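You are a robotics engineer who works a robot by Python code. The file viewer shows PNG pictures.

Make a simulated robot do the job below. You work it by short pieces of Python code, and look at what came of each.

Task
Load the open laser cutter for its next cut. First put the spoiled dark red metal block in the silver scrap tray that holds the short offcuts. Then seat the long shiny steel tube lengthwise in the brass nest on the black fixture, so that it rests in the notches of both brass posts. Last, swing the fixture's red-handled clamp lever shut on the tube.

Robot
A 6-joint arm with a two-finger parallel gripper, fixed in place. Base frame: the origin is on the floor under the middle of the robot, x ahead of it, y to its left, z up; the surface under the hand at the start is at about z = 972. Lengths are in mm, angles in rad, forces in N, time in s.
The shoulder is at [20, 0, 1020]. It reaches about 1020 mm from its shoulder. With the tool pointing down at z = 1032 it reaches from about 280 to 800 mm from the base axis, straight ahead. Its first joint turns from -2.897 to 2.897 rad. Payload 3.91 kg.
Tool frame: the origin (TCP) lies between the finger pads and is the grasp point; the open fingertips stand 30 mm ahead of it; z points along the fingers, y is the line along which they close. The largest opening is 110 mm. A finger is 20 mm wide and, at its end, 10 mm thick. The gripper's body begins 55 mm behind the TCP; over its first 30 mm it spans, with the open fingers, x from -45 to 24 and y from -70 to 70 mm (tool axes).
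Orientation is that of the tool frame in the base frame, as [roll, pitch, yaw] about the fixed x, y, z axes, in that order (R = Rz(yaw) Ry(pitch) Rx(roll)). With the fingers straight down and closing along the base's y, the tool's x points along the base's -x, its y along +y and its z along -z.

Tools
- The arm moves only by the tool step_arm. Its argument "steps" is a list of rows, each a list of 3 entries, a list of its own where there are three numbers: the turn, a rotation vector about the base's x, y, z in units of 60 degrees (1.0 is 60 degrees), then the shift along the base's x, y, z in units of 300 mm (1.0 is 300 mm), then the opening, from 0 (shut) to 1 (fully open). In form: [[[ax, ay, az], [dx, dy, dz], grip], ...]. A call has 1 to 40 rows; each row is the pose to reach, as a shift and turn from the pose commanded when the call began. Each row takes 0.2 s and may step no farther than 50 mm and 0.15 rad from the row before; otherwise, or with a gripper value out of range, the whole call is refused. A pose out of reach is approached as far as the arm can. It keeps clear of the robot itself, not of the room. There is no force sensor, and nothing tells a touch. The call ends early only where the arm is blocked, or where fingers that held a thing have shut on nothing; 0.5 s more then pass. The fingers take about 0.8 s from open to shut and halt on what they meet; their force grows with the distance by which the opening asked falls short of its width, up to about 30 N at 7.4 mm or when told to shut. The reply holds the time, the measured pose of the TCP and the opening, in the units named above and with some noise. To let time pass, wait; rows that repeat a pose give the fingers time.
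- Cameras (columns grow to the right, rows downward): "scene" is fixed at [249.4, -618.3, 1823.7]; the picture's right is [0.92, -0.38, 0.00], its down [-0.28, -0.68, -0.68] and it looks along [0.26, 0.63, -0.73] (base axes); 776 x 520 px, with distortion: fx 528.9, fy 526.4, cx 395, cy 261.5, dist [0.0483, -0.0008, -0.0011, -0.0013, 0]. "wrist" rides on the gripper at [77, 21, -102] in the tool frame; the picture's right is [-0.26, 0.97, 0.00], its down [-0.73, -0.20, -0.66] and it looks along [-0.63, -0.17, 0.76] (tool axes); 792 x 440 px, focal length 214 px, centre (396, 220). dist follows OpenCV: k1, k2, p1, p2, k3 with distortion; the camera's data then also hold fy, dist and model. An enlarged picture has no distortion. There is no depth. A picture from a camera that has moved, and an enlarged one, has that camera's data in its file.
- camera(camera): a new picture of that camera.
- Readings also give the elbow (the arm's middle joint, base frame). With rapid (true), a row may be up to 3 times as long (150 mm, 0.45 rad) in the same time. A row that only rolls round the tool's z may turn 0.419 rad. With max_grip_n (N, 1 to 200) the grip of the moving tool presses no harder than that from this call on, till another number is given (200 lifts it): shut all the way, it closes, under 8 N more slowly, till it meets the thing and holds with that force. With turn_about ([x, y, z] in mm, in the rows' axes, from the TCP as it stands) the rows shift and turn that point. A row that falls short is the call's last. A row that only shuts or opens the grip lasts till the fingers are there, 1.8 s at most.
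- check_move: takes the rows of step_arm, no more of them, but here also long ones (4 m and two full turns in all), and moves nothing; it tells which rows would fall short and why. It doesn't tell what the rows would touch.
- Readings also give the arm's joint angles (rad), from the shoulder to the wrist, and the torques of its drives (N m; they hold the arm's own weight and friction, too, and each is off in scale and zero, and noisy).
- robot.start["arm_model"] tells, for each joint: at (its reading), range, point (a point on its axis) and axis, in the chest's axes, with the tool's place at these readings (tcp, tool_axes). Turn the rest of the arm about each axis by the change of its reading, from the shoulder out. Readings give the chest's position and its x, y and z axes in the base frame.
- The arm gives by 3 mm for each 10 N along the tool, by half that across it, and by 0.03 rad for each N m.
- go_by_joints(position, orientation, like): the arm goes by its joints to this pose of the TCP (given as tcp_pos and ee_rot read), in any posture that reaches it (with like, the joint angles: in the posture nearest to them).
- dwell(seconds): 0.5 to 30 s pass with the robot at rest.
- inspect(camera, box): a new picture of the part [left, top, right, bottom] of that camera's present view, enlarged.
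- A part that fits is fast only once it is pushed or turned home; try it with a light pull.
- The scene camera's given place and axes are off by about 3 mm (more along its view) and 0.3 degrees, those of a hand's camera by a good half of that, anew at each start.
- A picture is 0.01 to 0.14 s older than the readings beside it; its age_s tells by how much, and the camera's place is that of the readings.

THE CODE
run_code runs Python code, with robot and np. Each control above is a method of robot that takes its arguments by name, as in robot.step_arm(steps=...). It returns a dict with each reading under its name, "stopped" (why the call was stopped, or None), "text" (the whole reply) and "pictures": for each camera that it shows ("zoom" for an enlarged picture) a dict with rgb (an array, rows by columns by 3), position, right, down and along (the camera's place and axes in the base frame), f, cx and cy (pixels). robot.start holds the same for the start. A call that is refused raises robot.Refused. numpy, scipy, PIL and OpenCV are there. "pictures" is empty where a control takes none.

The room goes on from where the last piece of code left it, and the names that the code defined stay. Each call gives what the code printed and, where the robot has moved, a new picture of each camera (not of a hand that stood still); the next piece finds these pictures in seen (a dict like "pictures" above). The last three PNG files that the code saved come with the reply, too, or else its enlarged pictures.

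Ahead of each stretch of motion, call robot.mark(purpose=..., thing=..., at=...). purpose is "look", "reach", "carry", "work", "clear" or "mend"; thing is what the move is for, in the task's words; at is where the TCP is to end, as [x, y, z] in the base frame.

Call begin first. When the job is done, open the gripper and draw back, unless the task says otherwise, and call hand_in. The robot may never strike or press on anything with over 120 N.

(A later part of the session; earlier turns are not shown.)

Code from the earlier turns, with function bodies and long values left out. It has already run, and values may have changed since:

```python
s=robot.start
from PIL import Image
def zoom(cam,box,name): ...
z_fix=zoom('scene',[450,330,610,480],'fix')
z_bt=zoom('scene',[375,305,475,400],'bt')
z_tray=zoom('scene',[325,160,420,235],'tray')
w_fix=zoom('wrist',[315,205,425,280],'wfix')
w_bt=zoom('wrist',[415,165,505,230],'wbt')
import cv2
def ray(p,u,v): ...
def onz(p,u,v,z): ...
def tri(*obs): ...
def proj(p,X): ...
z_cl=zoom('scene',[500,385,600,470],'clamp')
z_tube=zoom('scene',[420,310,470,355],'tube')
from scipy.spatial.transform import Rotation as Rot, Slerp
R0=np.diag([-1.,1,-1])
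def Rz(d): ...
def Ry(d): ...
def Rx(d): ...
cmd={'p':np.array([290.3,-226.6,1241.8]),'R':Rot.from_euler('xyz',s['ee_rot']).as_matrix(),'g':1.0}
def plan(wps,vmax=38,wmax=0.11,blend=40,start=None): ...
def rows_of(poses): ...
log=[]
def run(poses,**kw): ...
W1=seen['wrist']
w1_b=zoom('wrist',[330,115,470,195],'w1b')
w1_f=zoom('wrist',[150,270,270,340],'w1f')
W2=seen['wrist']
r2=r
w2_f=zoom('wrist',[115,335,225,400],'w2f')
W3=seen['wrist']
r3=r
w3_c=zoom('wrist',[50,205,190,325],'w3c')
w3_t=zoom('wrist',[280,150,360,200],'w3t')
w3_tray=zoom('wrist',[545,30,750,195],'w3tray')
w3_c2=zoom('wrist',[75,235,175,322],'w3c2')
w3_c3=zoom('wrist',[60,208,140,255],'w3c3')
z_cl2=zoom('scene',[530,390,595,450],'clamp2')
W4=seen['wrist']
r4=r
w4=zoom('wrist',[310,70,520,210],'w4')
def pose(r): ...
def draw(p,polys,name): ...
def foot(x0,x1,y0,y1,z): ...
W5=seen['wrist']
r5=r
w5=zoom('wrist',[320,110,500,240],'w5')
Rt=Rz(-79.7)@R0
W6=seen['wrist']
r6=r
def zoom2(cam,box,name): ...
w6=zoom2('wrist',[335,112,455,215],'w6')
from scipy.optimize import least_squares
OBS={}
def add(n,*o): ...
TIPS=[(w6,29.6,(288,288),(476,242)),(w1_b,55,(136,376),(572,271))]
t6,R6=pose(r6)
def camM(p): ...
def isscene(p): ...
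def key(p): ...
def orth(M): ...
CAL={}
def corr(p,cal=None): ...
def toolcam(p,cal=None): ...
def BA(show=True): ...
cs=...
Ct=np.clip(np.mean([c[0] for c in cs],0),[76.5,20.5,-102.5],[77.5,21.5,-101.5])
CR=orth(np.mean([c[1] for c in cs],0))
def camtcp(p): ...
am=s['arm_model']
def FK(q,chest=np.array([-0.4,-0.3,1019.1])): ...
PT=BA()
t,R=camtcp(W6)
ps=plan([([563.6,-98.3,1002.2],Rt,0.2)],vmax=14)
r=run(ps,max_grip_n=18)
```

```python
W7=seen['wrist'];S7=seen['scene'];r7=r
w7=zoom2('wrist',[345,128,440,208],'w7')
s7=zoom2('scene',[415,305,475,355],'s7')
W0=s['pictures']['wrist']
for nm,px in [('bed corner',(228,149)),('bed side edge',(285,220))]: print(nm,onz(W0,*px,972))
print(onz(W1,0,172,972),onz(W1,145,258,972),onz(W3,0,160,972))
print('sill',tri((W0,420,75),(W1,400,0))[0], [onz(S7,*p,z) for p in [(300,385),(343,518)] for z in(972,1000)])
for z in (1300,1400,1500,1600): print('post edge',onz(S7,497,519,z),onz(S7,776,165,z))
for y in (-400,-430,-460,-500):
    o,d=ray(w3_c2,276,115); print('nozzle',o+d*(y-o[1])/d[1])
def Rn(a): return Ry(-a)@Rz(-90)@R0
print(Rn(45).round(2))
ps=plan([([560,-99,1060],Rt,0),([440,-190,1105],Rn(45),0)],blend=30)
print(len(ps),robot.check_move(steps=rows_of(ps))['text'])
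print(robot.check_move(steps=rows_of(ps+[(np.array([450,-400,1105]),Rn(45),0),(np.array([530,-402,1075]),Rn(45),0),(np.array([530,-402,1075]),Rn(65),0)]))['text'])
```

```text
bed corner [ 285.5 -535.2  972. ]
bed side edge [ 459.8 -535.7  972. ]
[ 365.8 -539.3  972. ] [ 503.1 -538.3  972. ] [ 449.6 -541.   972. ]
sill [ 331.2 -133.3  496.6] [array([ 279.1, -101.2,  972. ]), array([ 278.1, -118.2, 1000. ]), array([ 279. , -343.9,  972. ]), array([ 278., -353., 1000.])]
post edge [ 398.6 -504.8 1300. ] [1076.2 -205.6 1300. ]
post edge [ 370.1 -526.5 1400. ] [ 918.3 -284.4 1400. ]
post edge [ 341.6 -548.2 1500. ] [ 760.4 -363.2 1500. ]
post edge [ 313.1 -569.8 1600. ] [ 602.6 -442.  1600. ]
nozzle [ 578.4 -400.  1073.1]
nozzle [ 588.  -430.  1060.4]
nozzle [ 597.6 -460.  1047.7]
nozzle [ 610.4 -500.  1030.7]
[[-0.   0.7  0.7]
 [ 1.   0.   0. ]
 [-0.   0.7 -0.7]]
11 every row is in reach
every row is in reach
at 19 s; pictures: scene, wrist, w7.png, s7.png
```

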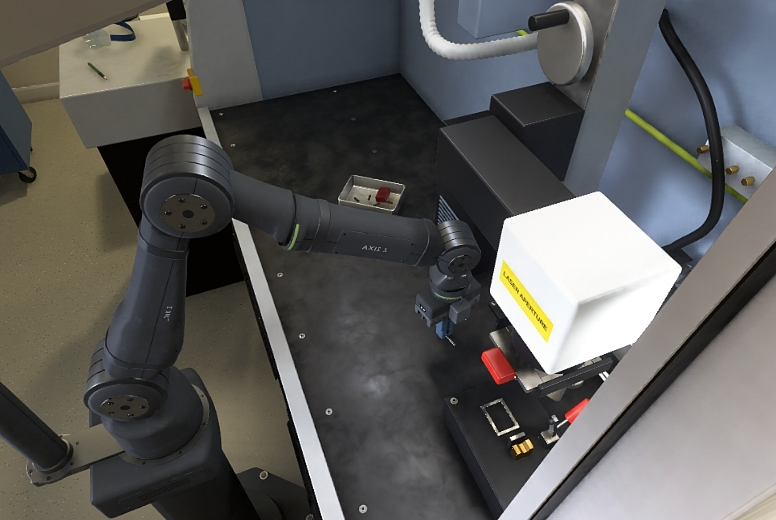

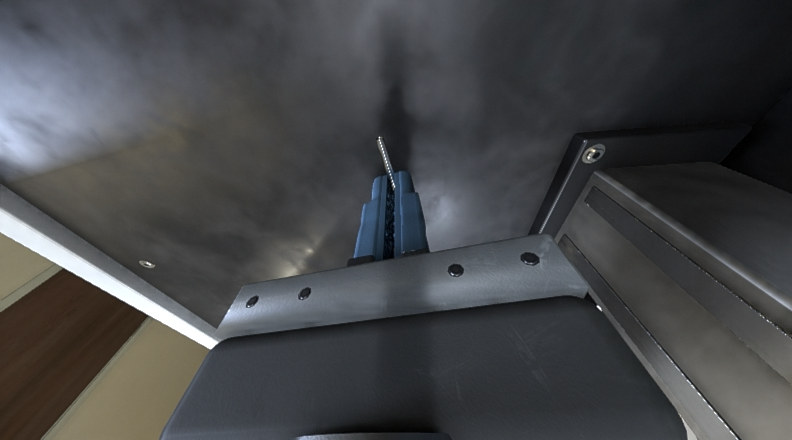

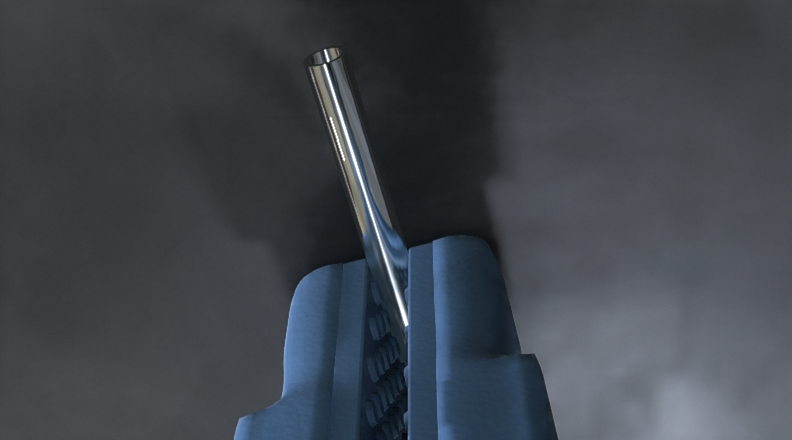

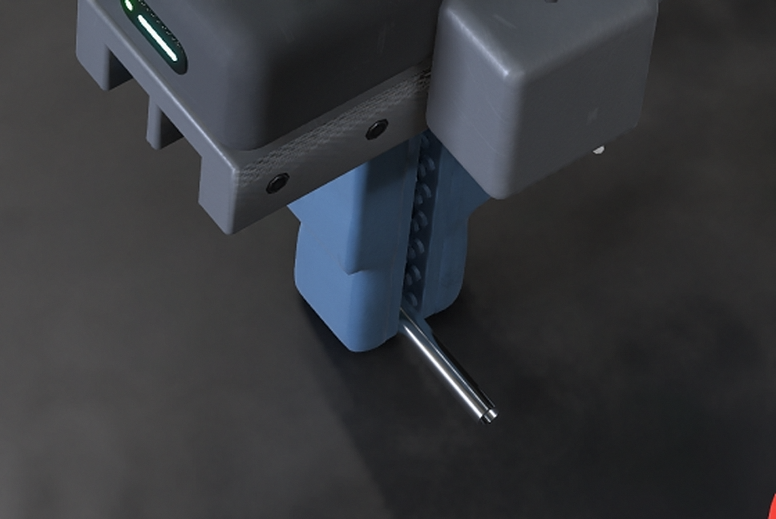

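```python
robot.mark(purpose='carry',thing='long shiny steel tube',at=[530,-401,1075])
r=run(ps)
```

```text
time_s: 21.9
tcp_pos: [441.8, -189.4, 1106.1]
ee_rot: [2.359, 0.005, 1.573]
opening: 3.4
joint angles: [0.6, 0.026, 0.0, 1.958, 0.766, 0.611, 0.449]
joint torques: [0.15, -6.43, 0.1, -9.13, 0.63, -0.29, -0.12]
elbow: [2.9, 11.5, 1441.6]
joints allow a turn about the tool's z of: [2.443, -3.316]
chest position: [-0.5, -0.3, 1019.1]
chest axes: [[1.0, 0.0, 0.0001], [0.0, 1.0, 0.0], [-0.0001, 0.0, 1.0]]
stopped None cmd [ 440. -190. 1105.]
at 22 s; pictures: scene, wrist
```

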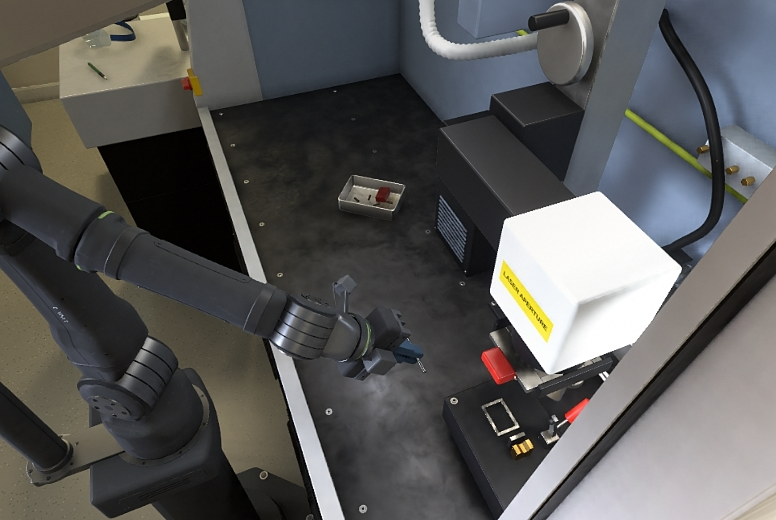

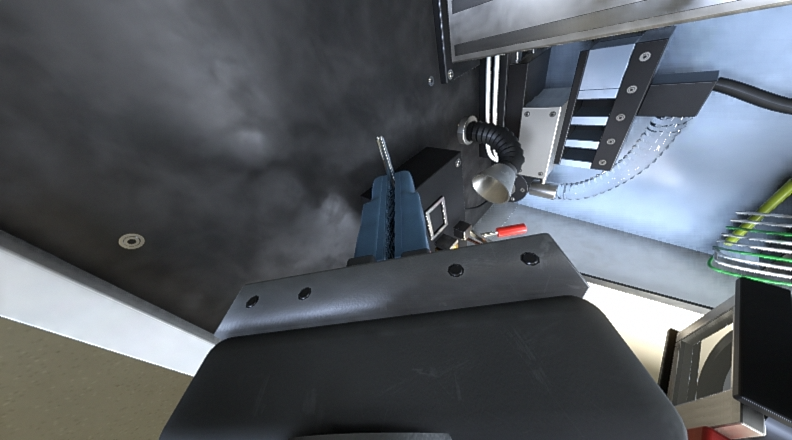

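```python
W8=seen['wrist'];S8=seen['scene'];r8=r
w8h=zoom2('wrist',[640,265,792,440],'w8h')
w8c=zoom2('wrist',[420,190,540,260],'w8c')
s8h=zoom2('scene',[470,295,625,410],'s8h')
```

```text
at 22 s; pictures: w8h.png, w8c.png, s8h.png
```

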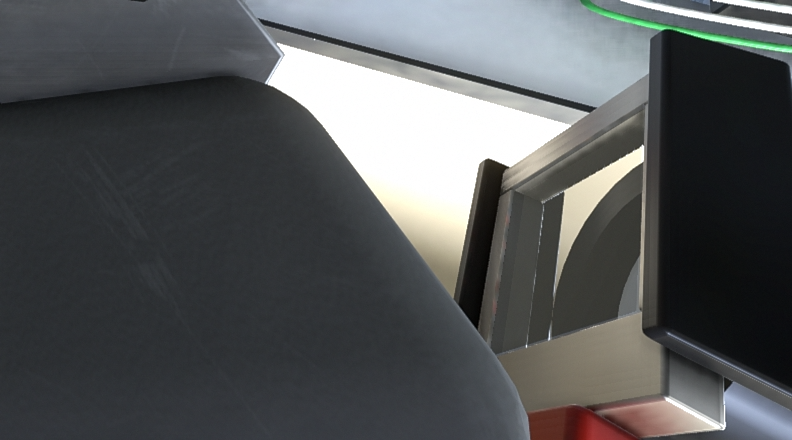

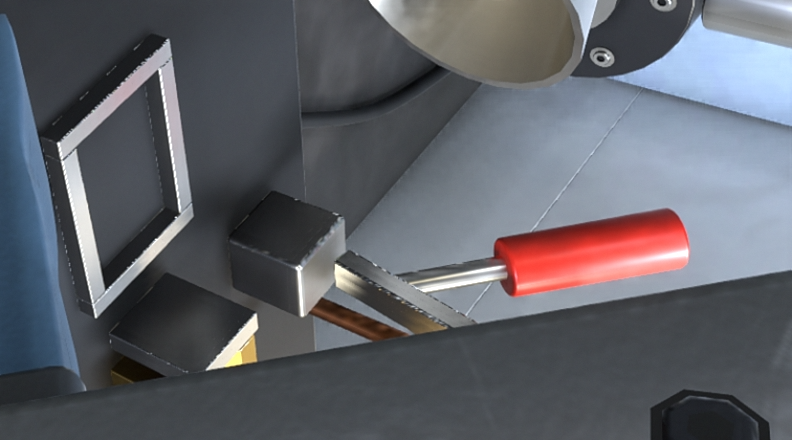

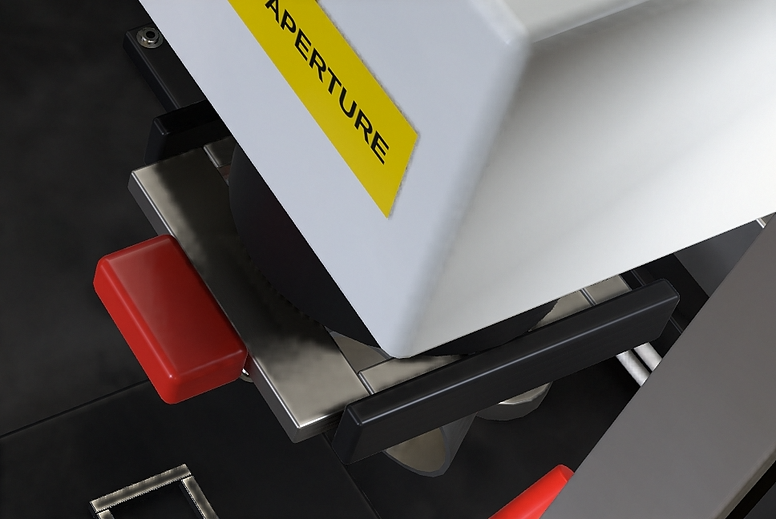

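```python
def T(*o): return tri(*[(corr(p),u,v) for p,u,v in o])
print('plate top front +y',T((s8h,132,171),(w8h,724,428)))
print('plate bot front +y',T((s8h,128,188),(w8h,667,397)))
print('rail +y bottom front',T((s8h,146,165),(w8h,655,333)))
print('rail -y bottom back',T((s8h,660,338),(w8h,484,160)))
X=T((s8h,132,171),(w8h,724,428))[0]; z=X[2]
c=corr(s8h)
print('plate front -y',onz(c,300,426,z),'knob',[onz(c,*a,z+4) for a in [(100,260),(170,236),(244,350),(170,380)]])
o,d=ray(c,346,465); 
for zz in (z-15,z-20,z-25): print('rail -y bottom front',onz(c,346,465,zz))
add('hb',(w8c,505,268));add('ht',(w8c,678,238));add('cb-x+y',(w8c,300,265));add('cb-x-y',(w8c,302,317))
add('frame0',(w8c,95,318));add('frame1',(w8c,193,214));add('frame2',(w8c,170,38));add('stop+x+y',(w8c,257,313))
PT=BA()
```

```text
plate top front +y (array([ 496. , -313.5, 1290.9]), array([0.1, 0.1]))
plate bot front +y (array([ 495.8, -313.6, 1283.9]), array([0.4, 0.4]))
rail +y bottom front (array([ 505.5, -307.1, 1279.8]), array([0.1, 0.1]))
rail -y bottom back (array([ 601.2, -404. , 1279.6]), array([1.3, 1.3]))
plate front -y [ 496.  -395.5 1290.9] knob [array([ 472.7, -336.8, 1294.9]), array([ 492.9, -337.4, 1294.9]), array([ 492.8, -373.7, 1294.9]), array([ 471.6, -374. , 1294.9])]
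rail -y bottom front [ 507.8 -403.  1275.9]
rail -y bottom front [ 510.1 -401.  1270.9]
rail -y bottom front [ 512.5 -399.1 1265.9]
cost 19.09404018220915 305 w [ 0.1 -0.8 -1.1  0.6  1.4  1.5] s [-2.1  0.8 13.3 -2.  -0.3  2.9] tip [-1.3  0.9 -0.1]
[ 212.9 -204.4 1344.3] [ 0.2  0.   0.3 -0.3 -1.1 -0.3]
[ 383.5 -140.6 1162.5] [ 0.   0.  -0.   0.1  0.3  0.9]
[ 383.8 -111.  1193.8] [-0.2 -0.3  0.  -0.3  0.  -0.7]
[ 385.2 -141.3 1108.1] [ 0.3  0.2 -0.7  0.7  0.5  0.8]
[ 435.    48.1 1263.1] [-1.3  0.2  0.   0.6  1.  -1.3]
[ 543.9  274.8 1109.7] [-0.2  0.4  0.   0.1  0.1 -0.2]
[ 545.   275.6 1154.4] [ 0.1 -0.5 -0.1 -0.3 -0.1  0.2]
[ 575.   -18.7 1130.4] [ 0.4 -0.1  0.3 -0.3 -0.2 -0.1]
blk0 [ 439.  -151.   986.9] [0.6 1.1 0.4]
blk1 [ 438.  -175.2  987. ] [0.9 2.  0.6]
blk2 [ 477.3 -176.7  987.4] [0.5 1.1 0.4]
blk3 [ 478.3 -152.4  987.4] [0.6 1.1 0.5]
blkb1 [ 438.  -175.5  972.9] [0.3 0.5 0.2]
blkb0 [ 438.5 -150.7  974.3] [0.2 0.1]
tube-y [ 570.4 -132.8  974.9] [0.4 1.2 1.1 2.3]
tube+y [557.8 -63.5 974.4] [0.2 1.1 0.9]
p1-x-y [ 535.7 -382.3 1057.3] [1.5 0.9 1.3 0.8 1. ]
p1-x+y [ 536.  -369.  1057.1] [1.2 0.3 0.3 0.6]
p1+x-y [ 563.7 -382.7 1057.2] [1.  0.6]
p1b-x-y [ 536.  -382.4 1034.4] [0.8 0.3 0.9 0.1]
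p1b-x+y [ 535.9 -368.9 1034.5] [0.4 0.8 0.6 0.2]
p2-x-y [ 535.7 -430.3 1057.3] [0.2 0.5 0.5 0.2]
p2-x+y [ 535.8 -416.7 1057.2] [0.5 1.1 0.2 0.8]
p2b-x+y [ 535.7 -416.8 1034.6] [0.9 0.5 0.2 0.8]
p2+x+y [ 563.7 -417.2 1057. ] [1.  0.6 1.2]
p2+x-y [ 563.9 -431.2 1057.1] [1.6 1.1 0.8]
stop-x+y [ 538.1 -357.2 1059.8] [0.7 0.2 1.2]
stop+x+y [ 561.8 -357.3 1059.9] [0.6 0.5 0.8]
stop-x-y [ 538.  -362.5 1059.9] [0.3 0.1 0.8]
frame0 [ 530.4 -341.3 1038.9] [1.2 0.4 0.3 0.8]
frame1 [ 569.1 -341.  1038.7] [0.5 1.  0.6 0.1]
frame2 [ 569.4 -288.3 1038.8] [1.3 0.8 1.4 1. ]
screwfix [ 496.9 -261.7 1036. ] [0.9 1.7 0.4 0.7]
cb-x+y [ 586.7 -366.6 1055.2] [0.4 1.  1.8]
cb-x-y [ 586.5 -385.3 1055.3] [0.2 1.3 0.8]
at-x+y [ 586.6 -371.1 1116.7] [1.3 3.1]
at+x+y [ 591.7 -371.4 1117.5] [0.5 0.8]
at+x-y [ 591.4 -380.9 1117.5] [0.7 1.1]
at-x-y [ 586.5 -380.7 1116.5] [0.5 0.7]
hb [ 618.7 -376.1 1092.5] [1.  0.4 1.3]
ht [ 646.2 -376.1 1120.5] [2.3 0.9 2.3]
off1 [544.8 327.2 975.8] [1.1 0.3 0.4]
off2 [569.8 324.  975.4] [1.2 1.1 0.2 0.1]
off3 [572.9 298.1 976.8] [0.8 0.1 0.7 0.8]
at 22 s; pictures: none, as the robot has not moved
```

```python
w8t=zoom2('wrist',[345,128,440,208],'w8t')
s8t=zoom2('scene',[385,330,445,385],'s8t')
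tc=toolcam(w7); o,d=ray(tc,323,57)
print('end at y=0',o+d*(0-o[1])/d[1],'at z=27.5',o+d*(27.5-o[2])/d[2])
print('diff w7/w8t near end',np.abs(w7['rgb'][40:80,300:350].astype(int)-w8t['rgb'][40:80,300:350]).mean())
Rs=Rn(45)
hover=np.array([549.8,-400.8,1071])-Rs@np.array([0.5,0,27.5])
robot.mark(purpose='carry',thing='long shiny steel tube',at=list(hover-[0,0,16]))
ps=plan([(hover+[-8,8,10],Rs,0),(hover,Rs,0)],blend=30,vmax=32)
print(len(ps),robot.check_move(steps=rows_of(ps))['text'])
r=run(ps)
```

```text
end at y=0 [34.9  0.  27.7] at z=27.5 [35.   0.  27.5]
diff w7/w8t near end 68.4895
10 every row is in reach
time_s: 24.4
tcp_pos: [531.1, -401.4, 1092.5]
ee_rot: [2.359, 0.003, 1.573]
opening: 3.4
joint angles: [0.829, 0.506, 0.0, 1.412, 0.803, 0.808, 0.29]
joint torques: [0.31, -18.9, 0.21, -9.47, 0.77, -0.07, -0.13]
elbow: [139.6, -129.8, 1403.3]
joints allow a turn about the tool's z of: [2.618, -3.316]
chest position: [-0.4, -0.3, 1019.1]
chest axes: [[1.0, 0.0, 0.0], [0.0, 1.0, 0.0], [0.0, 0.0, 1.0]]
stopped None cmd [ 530.4 -401.3 1090.4]
at 24 s; pictures: scene, wrist, w8t.png, s8t.png
```

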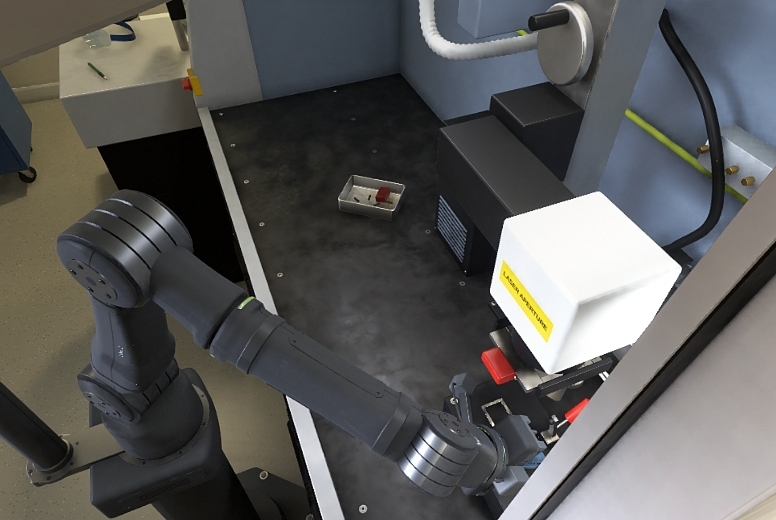

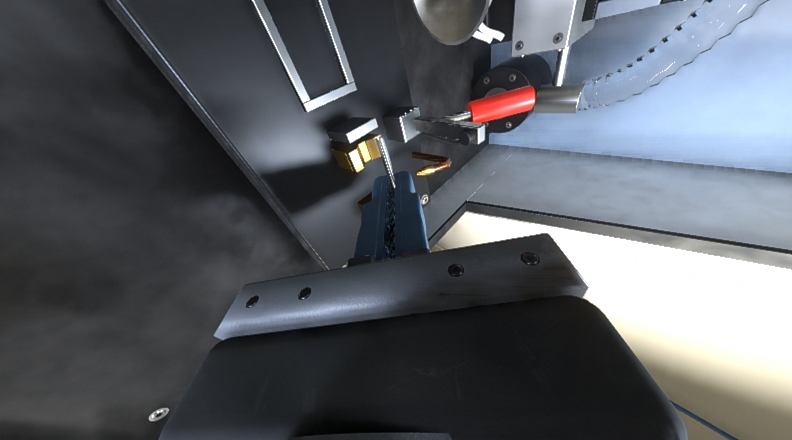

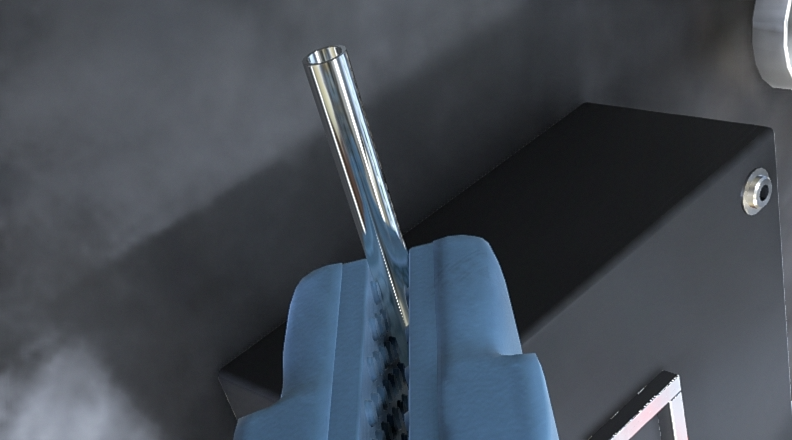

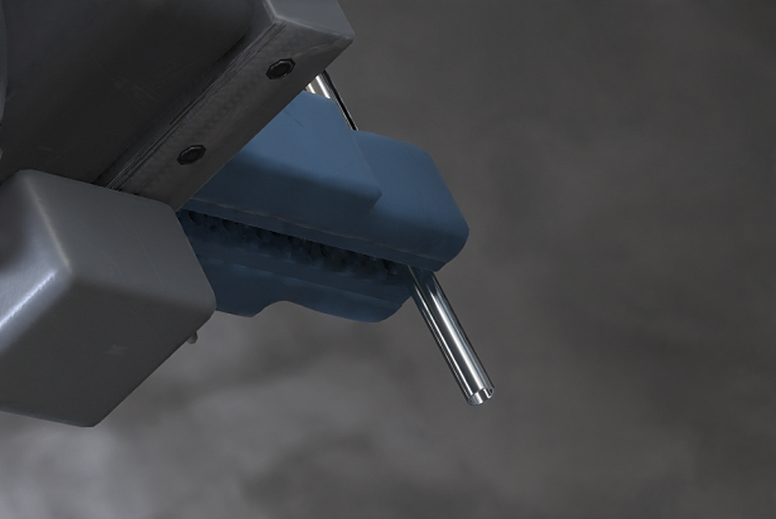

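```python
W9=seen['wrist'];S9=seen['scene'];r9=r
w9=zoom2('wrist',[310,105,420,180],'w9')
w9c=zoom2('wrist',[378,75,548,185],'w9c')
c=corr(w9); im=w9['rgb'].copy()
for n in PT:
    q=proj(c,PT[n])
    if 0<q[0]<792 and 0<q[1]<440: print(n,q); cv2.circle(im,tuple(int(round(a)) for a in q),2,(255,0,0),-1)
Image.fromarray(im).save('w9o.png')
print(camtcp(W9)[0],FK(r9['joint angles'])[0])
```

```text
p1-x-y [355.  403.7]
p1-x+y [310.6 296.2]
p1+x-y [524.8 291.9]
p1b-x-y [254.8 369.7]
p1b-x+y [207.7 271.5]
stop-x+y [295.9 183.8]
stop+x+y [463.3  90.2]
stop-x-y [316.1 234.2]
frame0 [66.  50.6]
cb-x+y [606.8  84.3]
cb-x-y [639.9 227.7]
[ 531.3 -398.2 1091.8] [ 531.6 -401.2 1091.8]
at 24 s; pictures: w9.png, w9c.png, w9o.png
```

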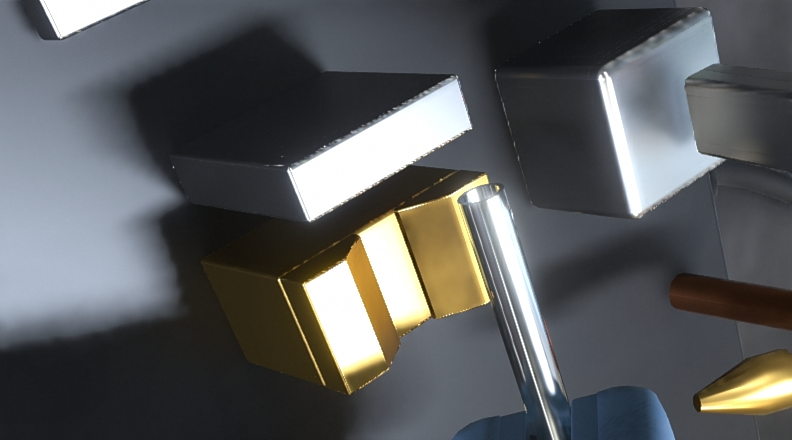

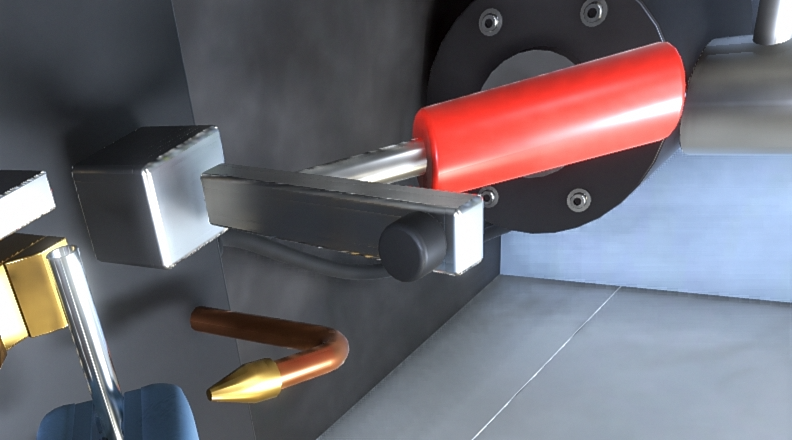

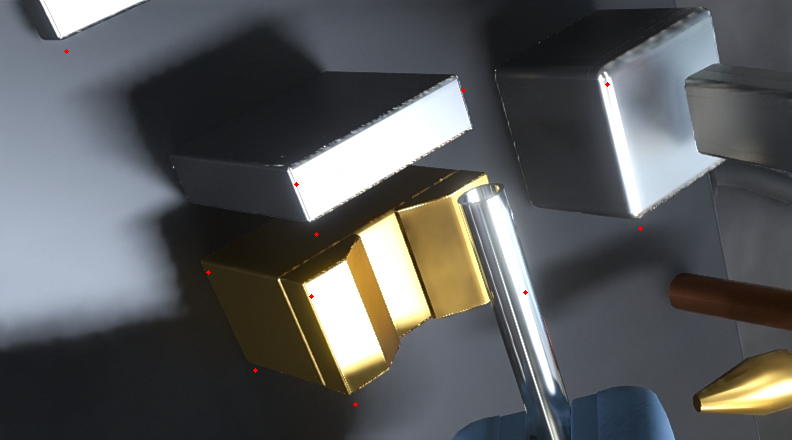

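```python
add('p1-x-y',(w9,349,394));add('p1-x+y',(w9,301,285));add('p1b-x+y',(w9,201,262));add('p1b-x-y',(w9,248,360))
add('stop-x+y',(w9,289,167));add('stop+x+y',(w9,457,75));add('stop-x-y',(w9,309,222));add('frame0',(w9,59,40))
add('cb-x+y',(w9,601,73));add('cb-x-y',(w9,636,218))
add('p1+x+y',(w9,487,173),(z_cl,259,331))
add('nf-x-y',(w9,399,337),(z_cl,227,414)); add('nf+x-y',(w9,433,317),(z_cl,248,404)); add('nf+x+y',(w9,396,210),(z_cl,219,356))
add('nt-x+y',(w9,346,259),(z_cl,182,363)); add('nt-x-y',(w9,387,361),(z_cl,212,415))
add('at-x+y',(w9c,457,209));add('at+x+y',(w9c,483,194));add('at+x-y',(w9c,483,259));add('at-x-y',(w9c,456,276))
add('cb+x+y',(w9c,218,125),(w8c,345,218),(w3_c2,535,124))
add('hb',(w9c,425,156));add('ht',(w9c,672,88))
add('pad',(w9c,400,252),(z_cl2,277,277),(w3_c2,223,240))
add('noz',(w9c,209,396),(w3_c2,276,115))
TIPS.append((w8t,3.5,(366,259),(409,248)))
PT=BA()
c=corr(w9); tc=toolcam(w9)
Rw=camM(c)@camM(tc).T; tw=c['position']-Rw@tc['position']
o,d=ray(tc,481,195); e=o+d*(0-o[1])/d[1]; print('end tool',e)
print('tcp',tw,'tube +y',tw+Rw@e,'tube -y',tw+Rw@(e-[70.4,0,0]))
c8=corr(w8t);R8=camM(c8)@camM(toolcam(w8t)).T;t8=c8['position']-R8@toolcam(w8t)['position']
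o,d=ray(corr(s8t),481,397); o=R8.T@(o-t8); d=R8.T@d; print('far end tool',o+d*(0-o[1])/d[1])
```

```text
cost 23.80273368226891 387 w [ 0.2 -0.5 -0.8  1.5  1.2  1.5] s [-2.6  0.9 15.2 -2.   0.1  2.4] tip [-1.6  1.  -0. ]
[ 212.9 -204.4 1344.3] [ 0.4  0.1  0.2  0.  -1.4  0.1]
[ 383.5 -140.6 1162.5] [-0.1  0.2  0.  -0.   0.3  0.8]
[ 383.8 -111.  1193.8] [-0.1 -0.1 -0.  -0.2  0.1 -0.3]
[ 385.2 -141.3 1108.1] [ 0.2  0.2 -0.6  0.6  0.4  0.7]
[ 435.    48.1 1263.1] [-1.4  0.  -0.1  0.7  1.2 -1.3]
[ 474.3 -321.  1179. ] [ 0.  -0.5  0.2  0.3 -0.1 -0.3]
[ 543.9  274.8 1109.7] [-0.2  0.3 -0.   0.1  0.1 -0.2]
[ 545.   275.6 1154.4] [ 0.2 -0.5 -0.1 -0.3 -0.2  0.2]
[ 575.   -18.7 1130.4] [ 0.2  0.1  0.2 -0.2 -0.2 -0.1]
blk0 [ 439.1 -150.8  987.1] [0.6 1.  0.4]
blk1 [ 438.1 -175.   987.3] [1.  2.2 0.6]
blk2 [ 477.4 -176.5  987.7] [0.5 1.1 0.4]
blk3 [ 478.4 -152.2  987.6] [0.6 1.  0.4]
blkb1 [ 438.1 -175.2  973.2] [0.3 0.6 0.2]
blkb0 [ 438.7 -150.5  974.5] [0.3 0.2]
tube-y [ 570.3 -132.6  975.1] [0.5 1.3 1.1 2.2]
tube+y [557.7 -63.4 974.6] [0.1 1.4 1.2]
p1-x-y [ 535.7 -381.7 1057.3] [1.6 1.  1.3 0.9 0.9 0.4]
p1-x+y [ 535.8 -368.3 1057.1] [0.7 1.1 0.4 0.8 1.4]
p1+x-y [ 563.5 -381.9 1057.3] [1.  0.6]
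p1b-x-y [ 535.9 -381.7 1034.6] [1.  0.3 1.3 0.3 0.1]
p1b-x+y [ 535.9 -368.4 1034.6] [0.3 0.9 0.7 0.3 0.3]
p2-x-y [ 535.7 -429.7 1057.3] [0.1 0.5 0.5 0.3]
p2-x+y [ 535.8 -416.1 1057.2] [0.5 1.1 0.2 0.8]
p2b-x+y [ 535.7 -416.2 1034.7] [0.9 0.6 0.3 0.7]
p2+x+y [ 563.6 -416.7 1057. ] [1.  0.6 1.2]
p2+x-y [ 563.9 -430.6 1057. ] [1.6 1.  0.9]
stop-x+y [ 538.1 -356.3 1060.1] [0.9 0.8 1.6 1.2]
stop+x+y [ 561.7 -356.5 1060. ] [0.8 0.3 1.2 0.5]
stop-x-y [ 538. -362. 1060.] [0.4 0.1 0.7 0.3]
frame0 [ 530.4 -341.  1038.9] [1.6 0.8 0.3 0.5 0.4]
frame1 [ 569.  -340.5 1038.9] [0.7 1.1 0.8 0.1]
frame2 [ 569.2 -287.8 1039. ] [1.1 0.8 1.1 0.9]
screwfix [ 496.9 -261.3 1036.1] [1.  1.7 0.4 0.7]
cb-x+y [ 586.5 -365.9 1055.3] [0.2 0.9 1.9 0.5]
cb-x-y [ 586.4 -384.6 1055.5] [0.4 1.1 0.9 0.4]
at-x+y [ 586.5 -370.4 1116.5] [1.8 2.6 0.3]
at+x+y [ 591.6 -370.5 1117.5] [1.3 0.8 0.9]
at+x-y [ 591.4 -379.9 1117.6] [2.2 0.6 1.2]
at-x-y [ 586.3 -380.  1116.4] [1.3 0.1 0.9]
hb [ 618.5 -375.4 1092.4] [1.4 0.1 1.2 0.6]
ht [ 646.  -375.1 1120.9] [5.1 2.1 0.7 5. ]
off1 [545.  327.7 975. ] [1.2 0.2 0.5]
off2 [570.1 324.5 974.5] [1.3 1.2 0.1 0.1]
off3 [573.2 298.4 976. ] [1.1 0.1 0.7 0.8]
p1+x+y [ 563.6 -368.4 1057.3] [0.4 0.9]
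nf-x-y [ 547.3 -381.7 1052.5] [0.4 0.9]
nf+x-y [ 552.7 -381.7 1052.9] [0.4 0.8]
nf+x+y [ 553.2 -368.5 1052.3] [0.2 0.5]
nt-x+y [ 541.8 -368.3 1057.5] [0.1 0.3]
nt-x-y [ 542.5 -381.6 1056.2] [0.5 1.1]
cb+x+y [ 606.7 -365.5 1056.1] [0.3 0.4 0.5]
pad [ 582.  -375.  1110.1] [0.7 0.9 0.2]
noz [ 576.9 -405.  1069.3] [0.4 0.6]
end tool [34.2  0.  29. ]
tcp [ 531.3 -398.7 1092. ] tube +y [ 551.8 -364.5 1071.4] tube -y [ 551.8 -434.9 1071.5]
far end tool [-34.5   0.   28.6]
at 24 s; pictures: none, as the robot has not moved
```

```python
seat=cmd['p']+[-1.5,-1.0,-16.3]
robot.mark(purpose='carry',thing='long shiny steel tube',at=list(seat))
r=run(plan([(seat,Rs,0)],vmax=7))
wA=zoom2('wrist',[315,110,425,185],'wA')
```

```text
time_s: 25.7
tcp_pos: [529.2, -401.5, 1074.9]
ee_rot: [2.359, 0.003, 1.573]
opening: 3.4
joint angles: [0.833, 0.524, 0.0, 1.435, 0.831, 0.785, 0.246]
joint torques: [-0.26, -19.59, 0.08, -9.27, 0.77, -0.06, -0.09]
elbow: [144.8, -134.6, 1399.9]
joints allow a turn about the tool's z of: [2.793, -3.142]
chest position: [-0.4, -0.3, 1019.1]
chest axes: [[1.0, 0.0, 0.0], [0.0, 1.0, 0.0], [0.0, 0.0, 1.0]]
stopped None cmd [ 528.9 -402.3 1074.1]
at 26 s; pictures: scene, wrist, wA.png
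```

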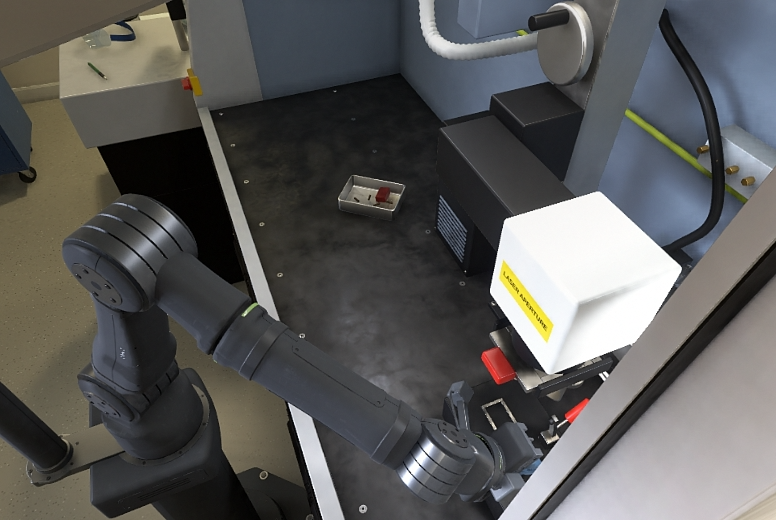

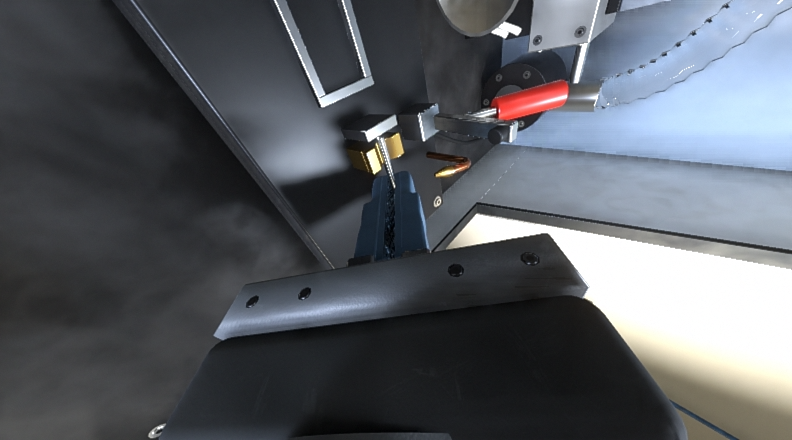

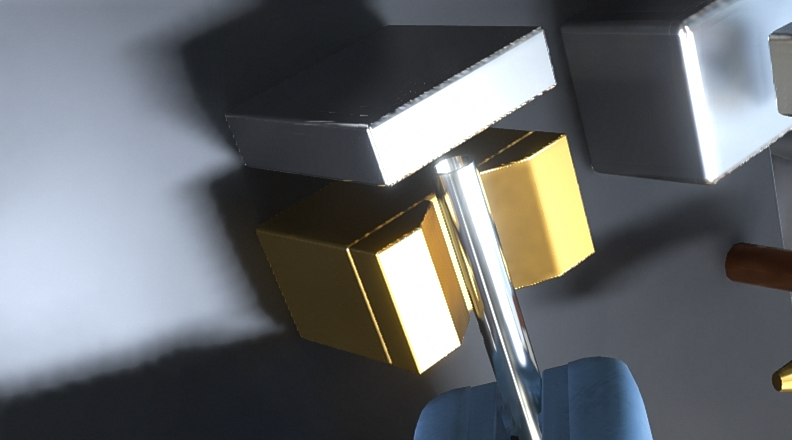

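```python
def pnp(p,obs):
    c0=corr(p); M=camM(c0)
    def mk(x):
        q=dict(c0); M2=Rot.from_rotvec(x[3:]*1e-3).as_matrix()@M; q.update(position=c0['position']+x[:3],right=M2[:,0],down=M2[:,1],along=M2[:,2]); return q
    o=least_squares(lambda x:np.r_[x[:3]/1.5,x[3:]/2.5,np.concatenate([(proj(mk(x),PT[n])-px)/1.5 for n,px in obs.items()])],np.zeros(6))
    print('pnp',o.x,o.cost); return mk(o.x)
c=pnp(wA,{'p1-x-y':(421,374),'p1-x+y':(377,253),'p1b-x+y':(257,229),'p1+x+y':(566,134),'p1+x-y':(595,251),'stop-x+y':(368,126),'stop+x+y':(543,28),'stop-x-y':(387,186),'cb-x+y':(683,26),'cb-x-y':(710,184)})
tc=toolcam(wA);Rw=camM(c)@camM(tc).T; tw=c['position']-Rw@tc['position']
o,d=ray(tc,454,165); e=o+d*(0-o[1])/d[1]; print('end tool',e)
print('tcp',tw,'tube +y',tw+Rw@e,'tube -y',tw+Rw@(e-[70,0,0]))
```

```text
pnp [-0.4  0.9  1.   0.2 -0.7 -0.2] 3.532400959043663
end tool [33.7  0.  30.6]
tcp [ 529.2 -400.  1075.2] tube +y [ 550.8 -366.3 1053.4] tube -y [ 550.9 -436.3 1053.5]
at 26 s; pictures: none, as the robot has not moved
```

```python
print('arm foot',T((w9c,202,177),(z_cl2,271,360)),'pipe bend',T((w9c,337,347),(seen['wrist'],468,164)))
Rl=Ry(-65)@R0; zt=Rl[:,2]
G=np.array([636,-375.6,1110.5]); grasp=G-14*zt; pre=grasp-45*zt
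back=seat-42*Rs[:,2]
st=dict(p=seat,R=Rs,g=0.13)
ps=plan([(back,Rs,0.13),(pre-48*zt,Rl,0.33),(pre,Rl,0.33)],blend=14,vmax=24,wmax=0.135,start=st)
for p,R,g in ps: print(p,p+30*R[:,2],round(g,2),p-205*R[:,2])
print(robot.check_move(steps=rows_of(ps+[(grasp,Rl,.3),(grasp+[-40,0,15],Rl,.3),(grasp+[-80,0,0],Rl,.3)]))['text'])
```

```text
arm foot (array([ 596.2, -370.8, 1059.9]), array([0.1, 0.1])) pipe bend (array([ 608.9, -411.6, 1076. ]), array([0.9, 0.9]))
[ 523.4 -402.3 1079.6] [ 544.6 -402.3 1058.4] 0.13 [ 378.4 -402.3 1224.6]
[ 511.8 -402.3 1091.2] [ 533.  -402.3 1070. ] 0.13 [ 366.9 -402.3 1236.1]
[ 503.6 -400.7 1104.8] [ 525.1 -401.2 1083.9] 0.14 [ 356.2 -397.6 1247.3]
[ 505.  -398.5 1110.9] [ 527.1 -399.6 1090.6] 0.16 [ 354.1 -391.6 1249.5]
[ 508.  -396.3 1115.4] [ 530.7 -397.8 1095.8] 0.17 [ 353.4 -386.2 1249.6]
[ 511.3 -394.2 1119.7] [ 534.5 -396.  1100.7] 0.19 [ 352.9 -381.7 1249.2]
[ 514.6 -392.  1123.9] [ 538.3 -394.  1105.7] 0.21 [ 352.3 -377.9 1248.4]
[ 517.9 -389.8 1128.2] [ 542.2 -391.9 1110.8] 0.22 [ 351.8 -375.  1247.5]
[ 521.2 -387.6 1132.5] [ 546.  -389.7 1115.8] 0.24 [ 351.3 -372.9 1246.4]
[ 524.4 -385.4 1136.7] [ 549.8 -387.4 1120.8] 0.26 [ 351.1 -371.7 1245.2]
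[ 527.7 -383.2 1141. ] [ 553.6 -384.9 1125.9] 0.27 [ 351.  -371.2 1244.2]
[ 531.  -381.  1145.3] [ 557.3 -382.4 1130.9] 0.29 [ 351.2 -371.6 1243.3]
[ 534.9 -378.8 1149.2] [ 561.6 -379.7 1135.6] 0.31 [ 352.4 -372.7 1242.4]
[ 541.6 -376.6 1151.9] [ 568.7 -376.9 1138.9] 0.32 [ 356.8 -374.6 1240.5]
[ 560.7 -375.6 1145.6] [ 587.9 -375.6 1132.9] 0.33 [ 374.9 -375.6 1232.3]
[ 575.5 -375.6 1138.7] [ 602.7 -375.6 1126. ] 0.33 [ 389.7 -375.6 1225.3]
[ 582.5 -375.6 1135.4] [ 609.7 -375.6 1122.8] 0.33 [ 396.7 -375.6 1222.1]
every row is in reach
at 26 s; pictures: scene, wrist
```

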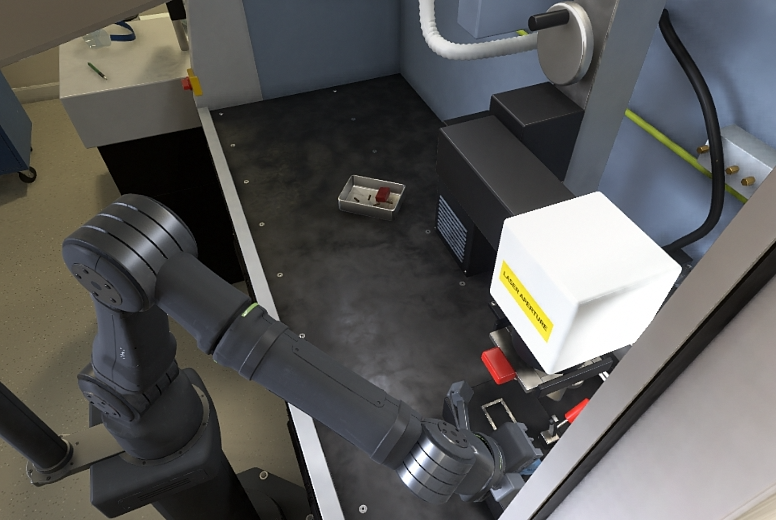

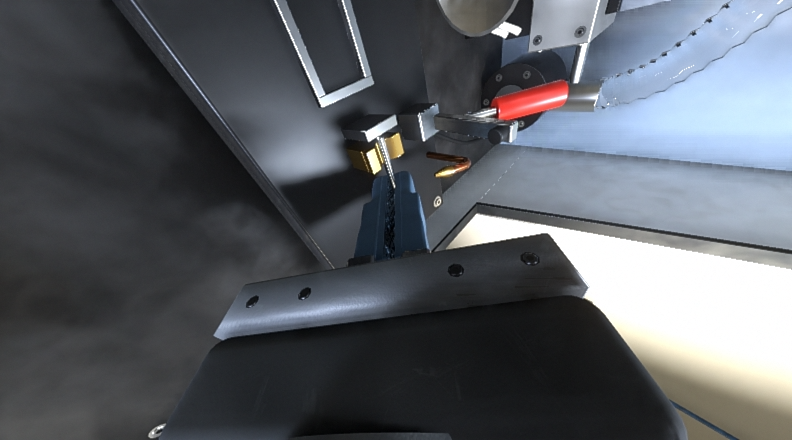

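```python
robot.mark(purpose='clear',thing='long shiny steel tube',at=list(back))
r=run([(seat,Rs,0.13)])
wB=zoom2('wrist',[325,115,445,215],'wB')
robot.mark(purpose='reach',thing='red-handled clamp lever',at=list(grasp))
r=run(ps)
WC=None
wC=zoom2('wrist',[200,0,460,200],'wC')
```

```text
time_s: 26.7
tcp_pos: [529.1, -401.4, 1074.9]
ee_rot: [2.359, 0.003, 1.573]
opening: 14.7
joint angles: [0.833, 0.524, 0.0, 1.435, 0.831, 0.785, 0.246]
joint torques: [-0.16, -19.39, 0.14, -9.43, 0.72, -0.01, -0.08]
elbow: [144.8, -134.6, 1399.9]
joints allow a turn about the tool's z of: [2.793, -3.142]
chest position: [-0.4, -0.3, 1019.1]
chest axes: [[1.0, 0.0, 0.0], [0.0, 1.0, 0.0], [0.0, 0.0, 1.0]]
stopped None cmd [ 528.9 -402.3 1074.1]
time_s: 30.6
tcp_pos: [583.1, -376.2, 1137.3]
ee_rot: [3.139, 1.129, -3.14]
opening: 36.9
joint angles: [0.785, 0.501, 0.0, 1.459, 1.335, 0.723, -1.667]
joint torques: [-0.32, -18.68, 0.23, -9.24, 0.89, 0.19, -0.12]
elbow: [144.1, -124.5, 1404.8]
joints allow a turn about the tool's z of: [4.712, -1.222]
chest position: [-0.4, -0.3, 1019.1]
chest axes: [[1.0, 0.0, 0.0], [0.0, 1.0, 0.0], [0.0, 0.0, 1.0]]
stopped None cmd [ 582.5 -375.6 1135.4]
at 31 s; pictures: scene, wrist, wB.png, wC.png
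```

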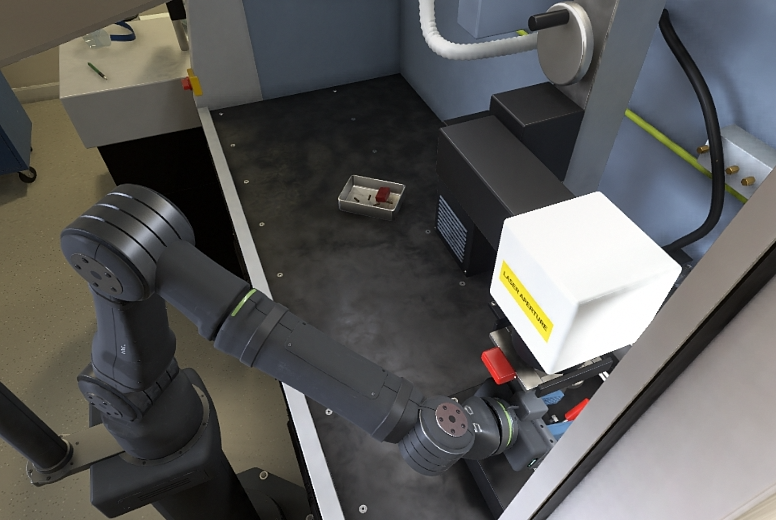

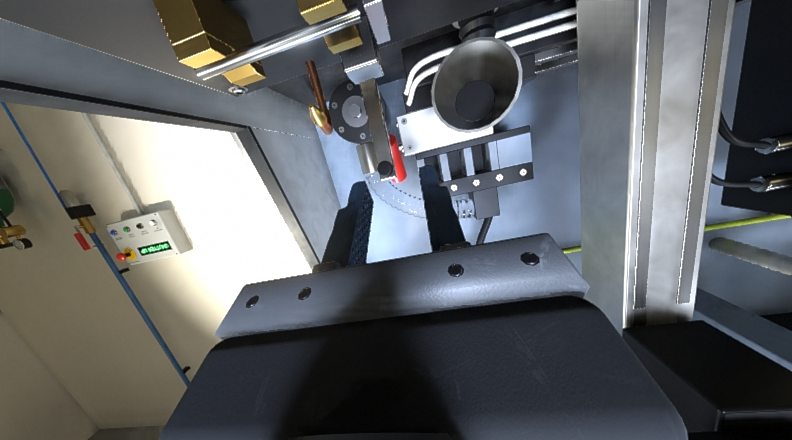

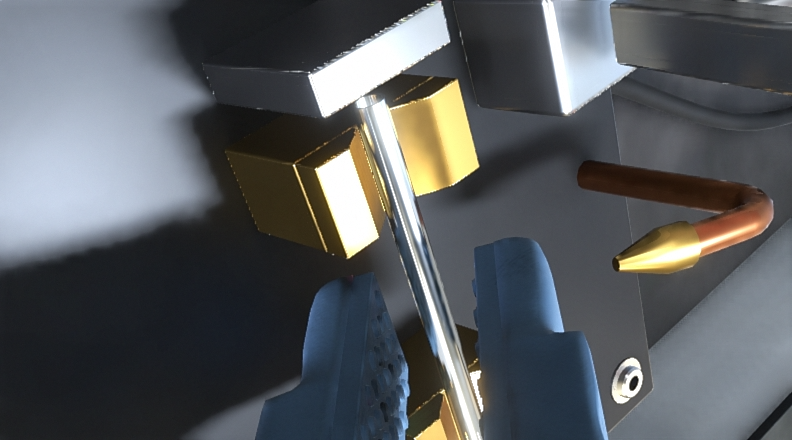

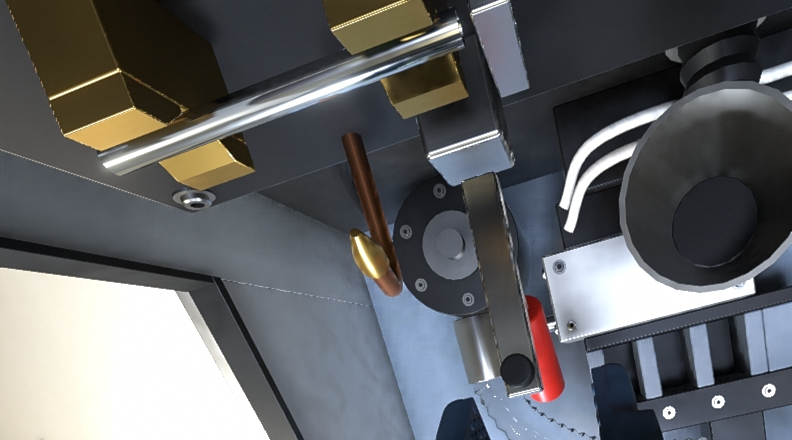

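```python
c=corr(wC)
print([ (n,proj(c,PT[n])) for n in('hb','ht','pad','cb-x+y','p2+x+y')])
print('tube ends',onz(c,110,163,1055.4),onz(c,458,34,1055.4))
g0=grasp+[0,0.3,-0.8]
ps=plan([(g0,Rl,0.30)],vmax=20)
ps.append((g0,Rl,0.0))
r=run(ps,max_grip_n=20)
wD=zoom2('wrist',[290,60,490,260],'wD')
sD=zoom2('scene',[525,380,605,450],'sD')
```

```text
[('hb', array([520.3, 314. ])), ('ht', array([548.8, 391.9])), ('pad', array([518.2, 373.7])), ('cb-x+y', array([500.9, 135. ])), ('p2+x+y', array([253.8, 174.4]))]
tube ends [ 547.6 -433.8 1055.4] [ 548.2 -365.8 1055.4]
time_s: 33.2
tcp_pos: [624.1, -375.4, 1117.4]
ee_rot: [3.139, 1.129, 3.141]
opening: 14.7
joint angles: [0.733, 0.583, 0.0, 1.388, 1.358, 0.672, -1.669]
joint torques: [-2.92, -21.19, 0.11, -9.17, 0.75, 0.78, -0.03]
elbow: [173.2, -136.2, 1386.2]
joints allow a turn about the tool's z of: [4.712, -1.222]
chest position: [-0.4, -0.4, 1019.1]
chest axes: [[1.0, 0.0, 0.0], [0.0, 1.0, 0.0001], [0.0, -0.0001, 1.0]]
stopped None cmd [ 623.3 -375.3 1115.6]
at 33 s; pictures: scene, wrist, wD.png, sD.png
```

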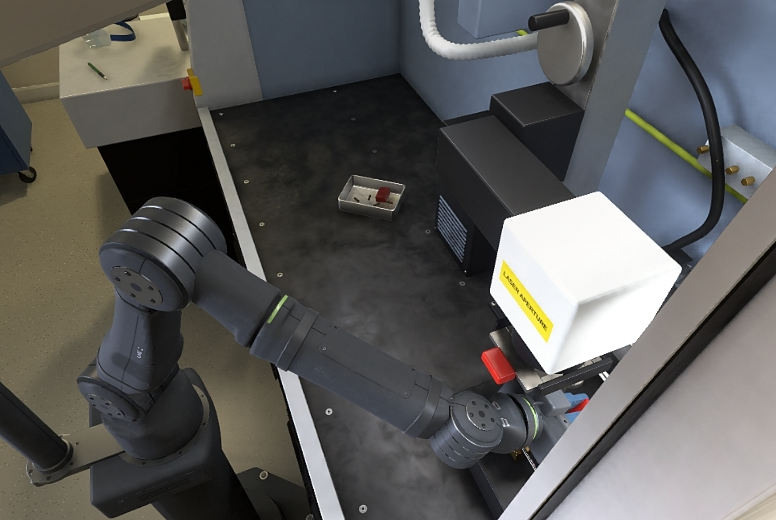

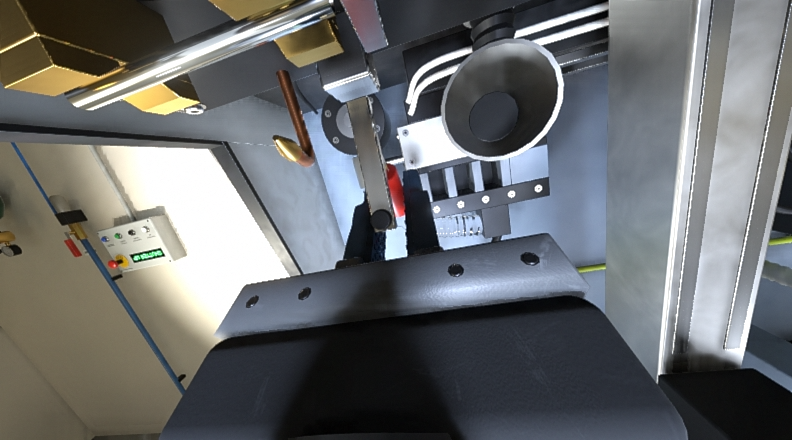

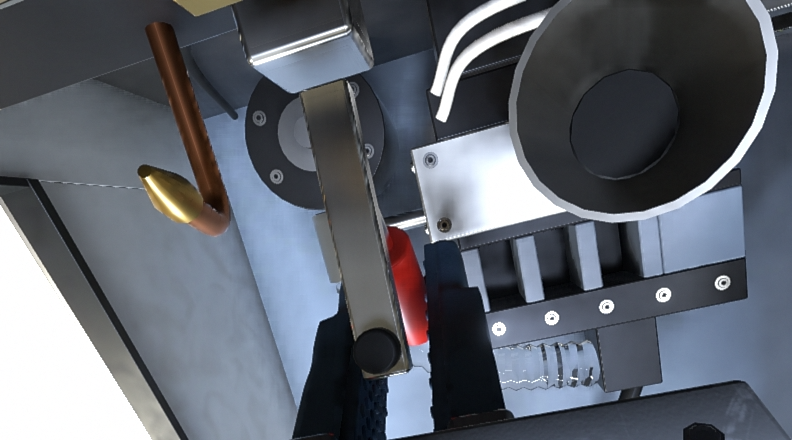

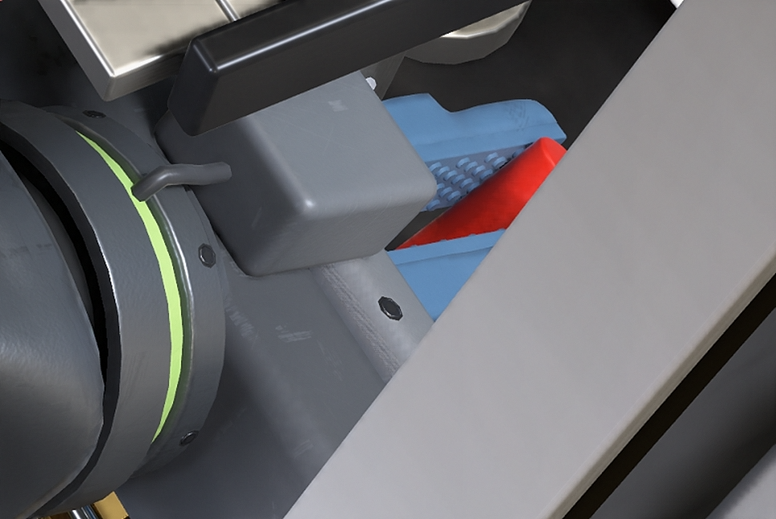

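```python
piv=np.array([596.9,-375.9,1064.3]); G0=g0+14*zt; G0[1]=-375.9
def arc(a): return piv+Ry(-a)@(G0-piv)-14*zt
angs=[2.5,8,15,23,31,39,47,55,62,68,73,76.5,78]
print([arc(a) for a in (0,40,78)])
robot.mark(purpose='work',thing='red-handled clamp lever',at=list(arc(80)))
r=run([(arc(a),Rl,0) for a in angs])
wE=zoom2('wrist',[250,30,470,250],'wE')
```

```text
[array([ 623.3, -375.9, 1115.6]), array([ 585. , -375.9, 1130.1]), array([ 547.9, -375.9, 1117.9])]
time_s: 36.3
tcp_pos: [552.5, -376.2, 1120.8]
ee_rot: [-3.139, 1.144, -3.136]
opening: 14.6
joint angles: [0.827, 0.475, 0.0, 1.55, 1.421, 0.747, -1.792]
joint torques: [4.32, -14.77, 0.24, -4.2, -0.65, 0.2, -0.07]
elbow: [131.1, -121.1, 1407.6]
joints allow a turn about the tool's z of: [4.712, -1.222]
chest position: [-0.2, -0.3, 1019.1]
chest axes: [[1.0, 0.0, -0.0003], [0.0, 1.0, 0.0], [0.0003, 0.0, 1.0]]
stopped None cmd [ 547.9 -375.9 1117.9]
at 36 s; pictures: scene, wrist, wE.png
```

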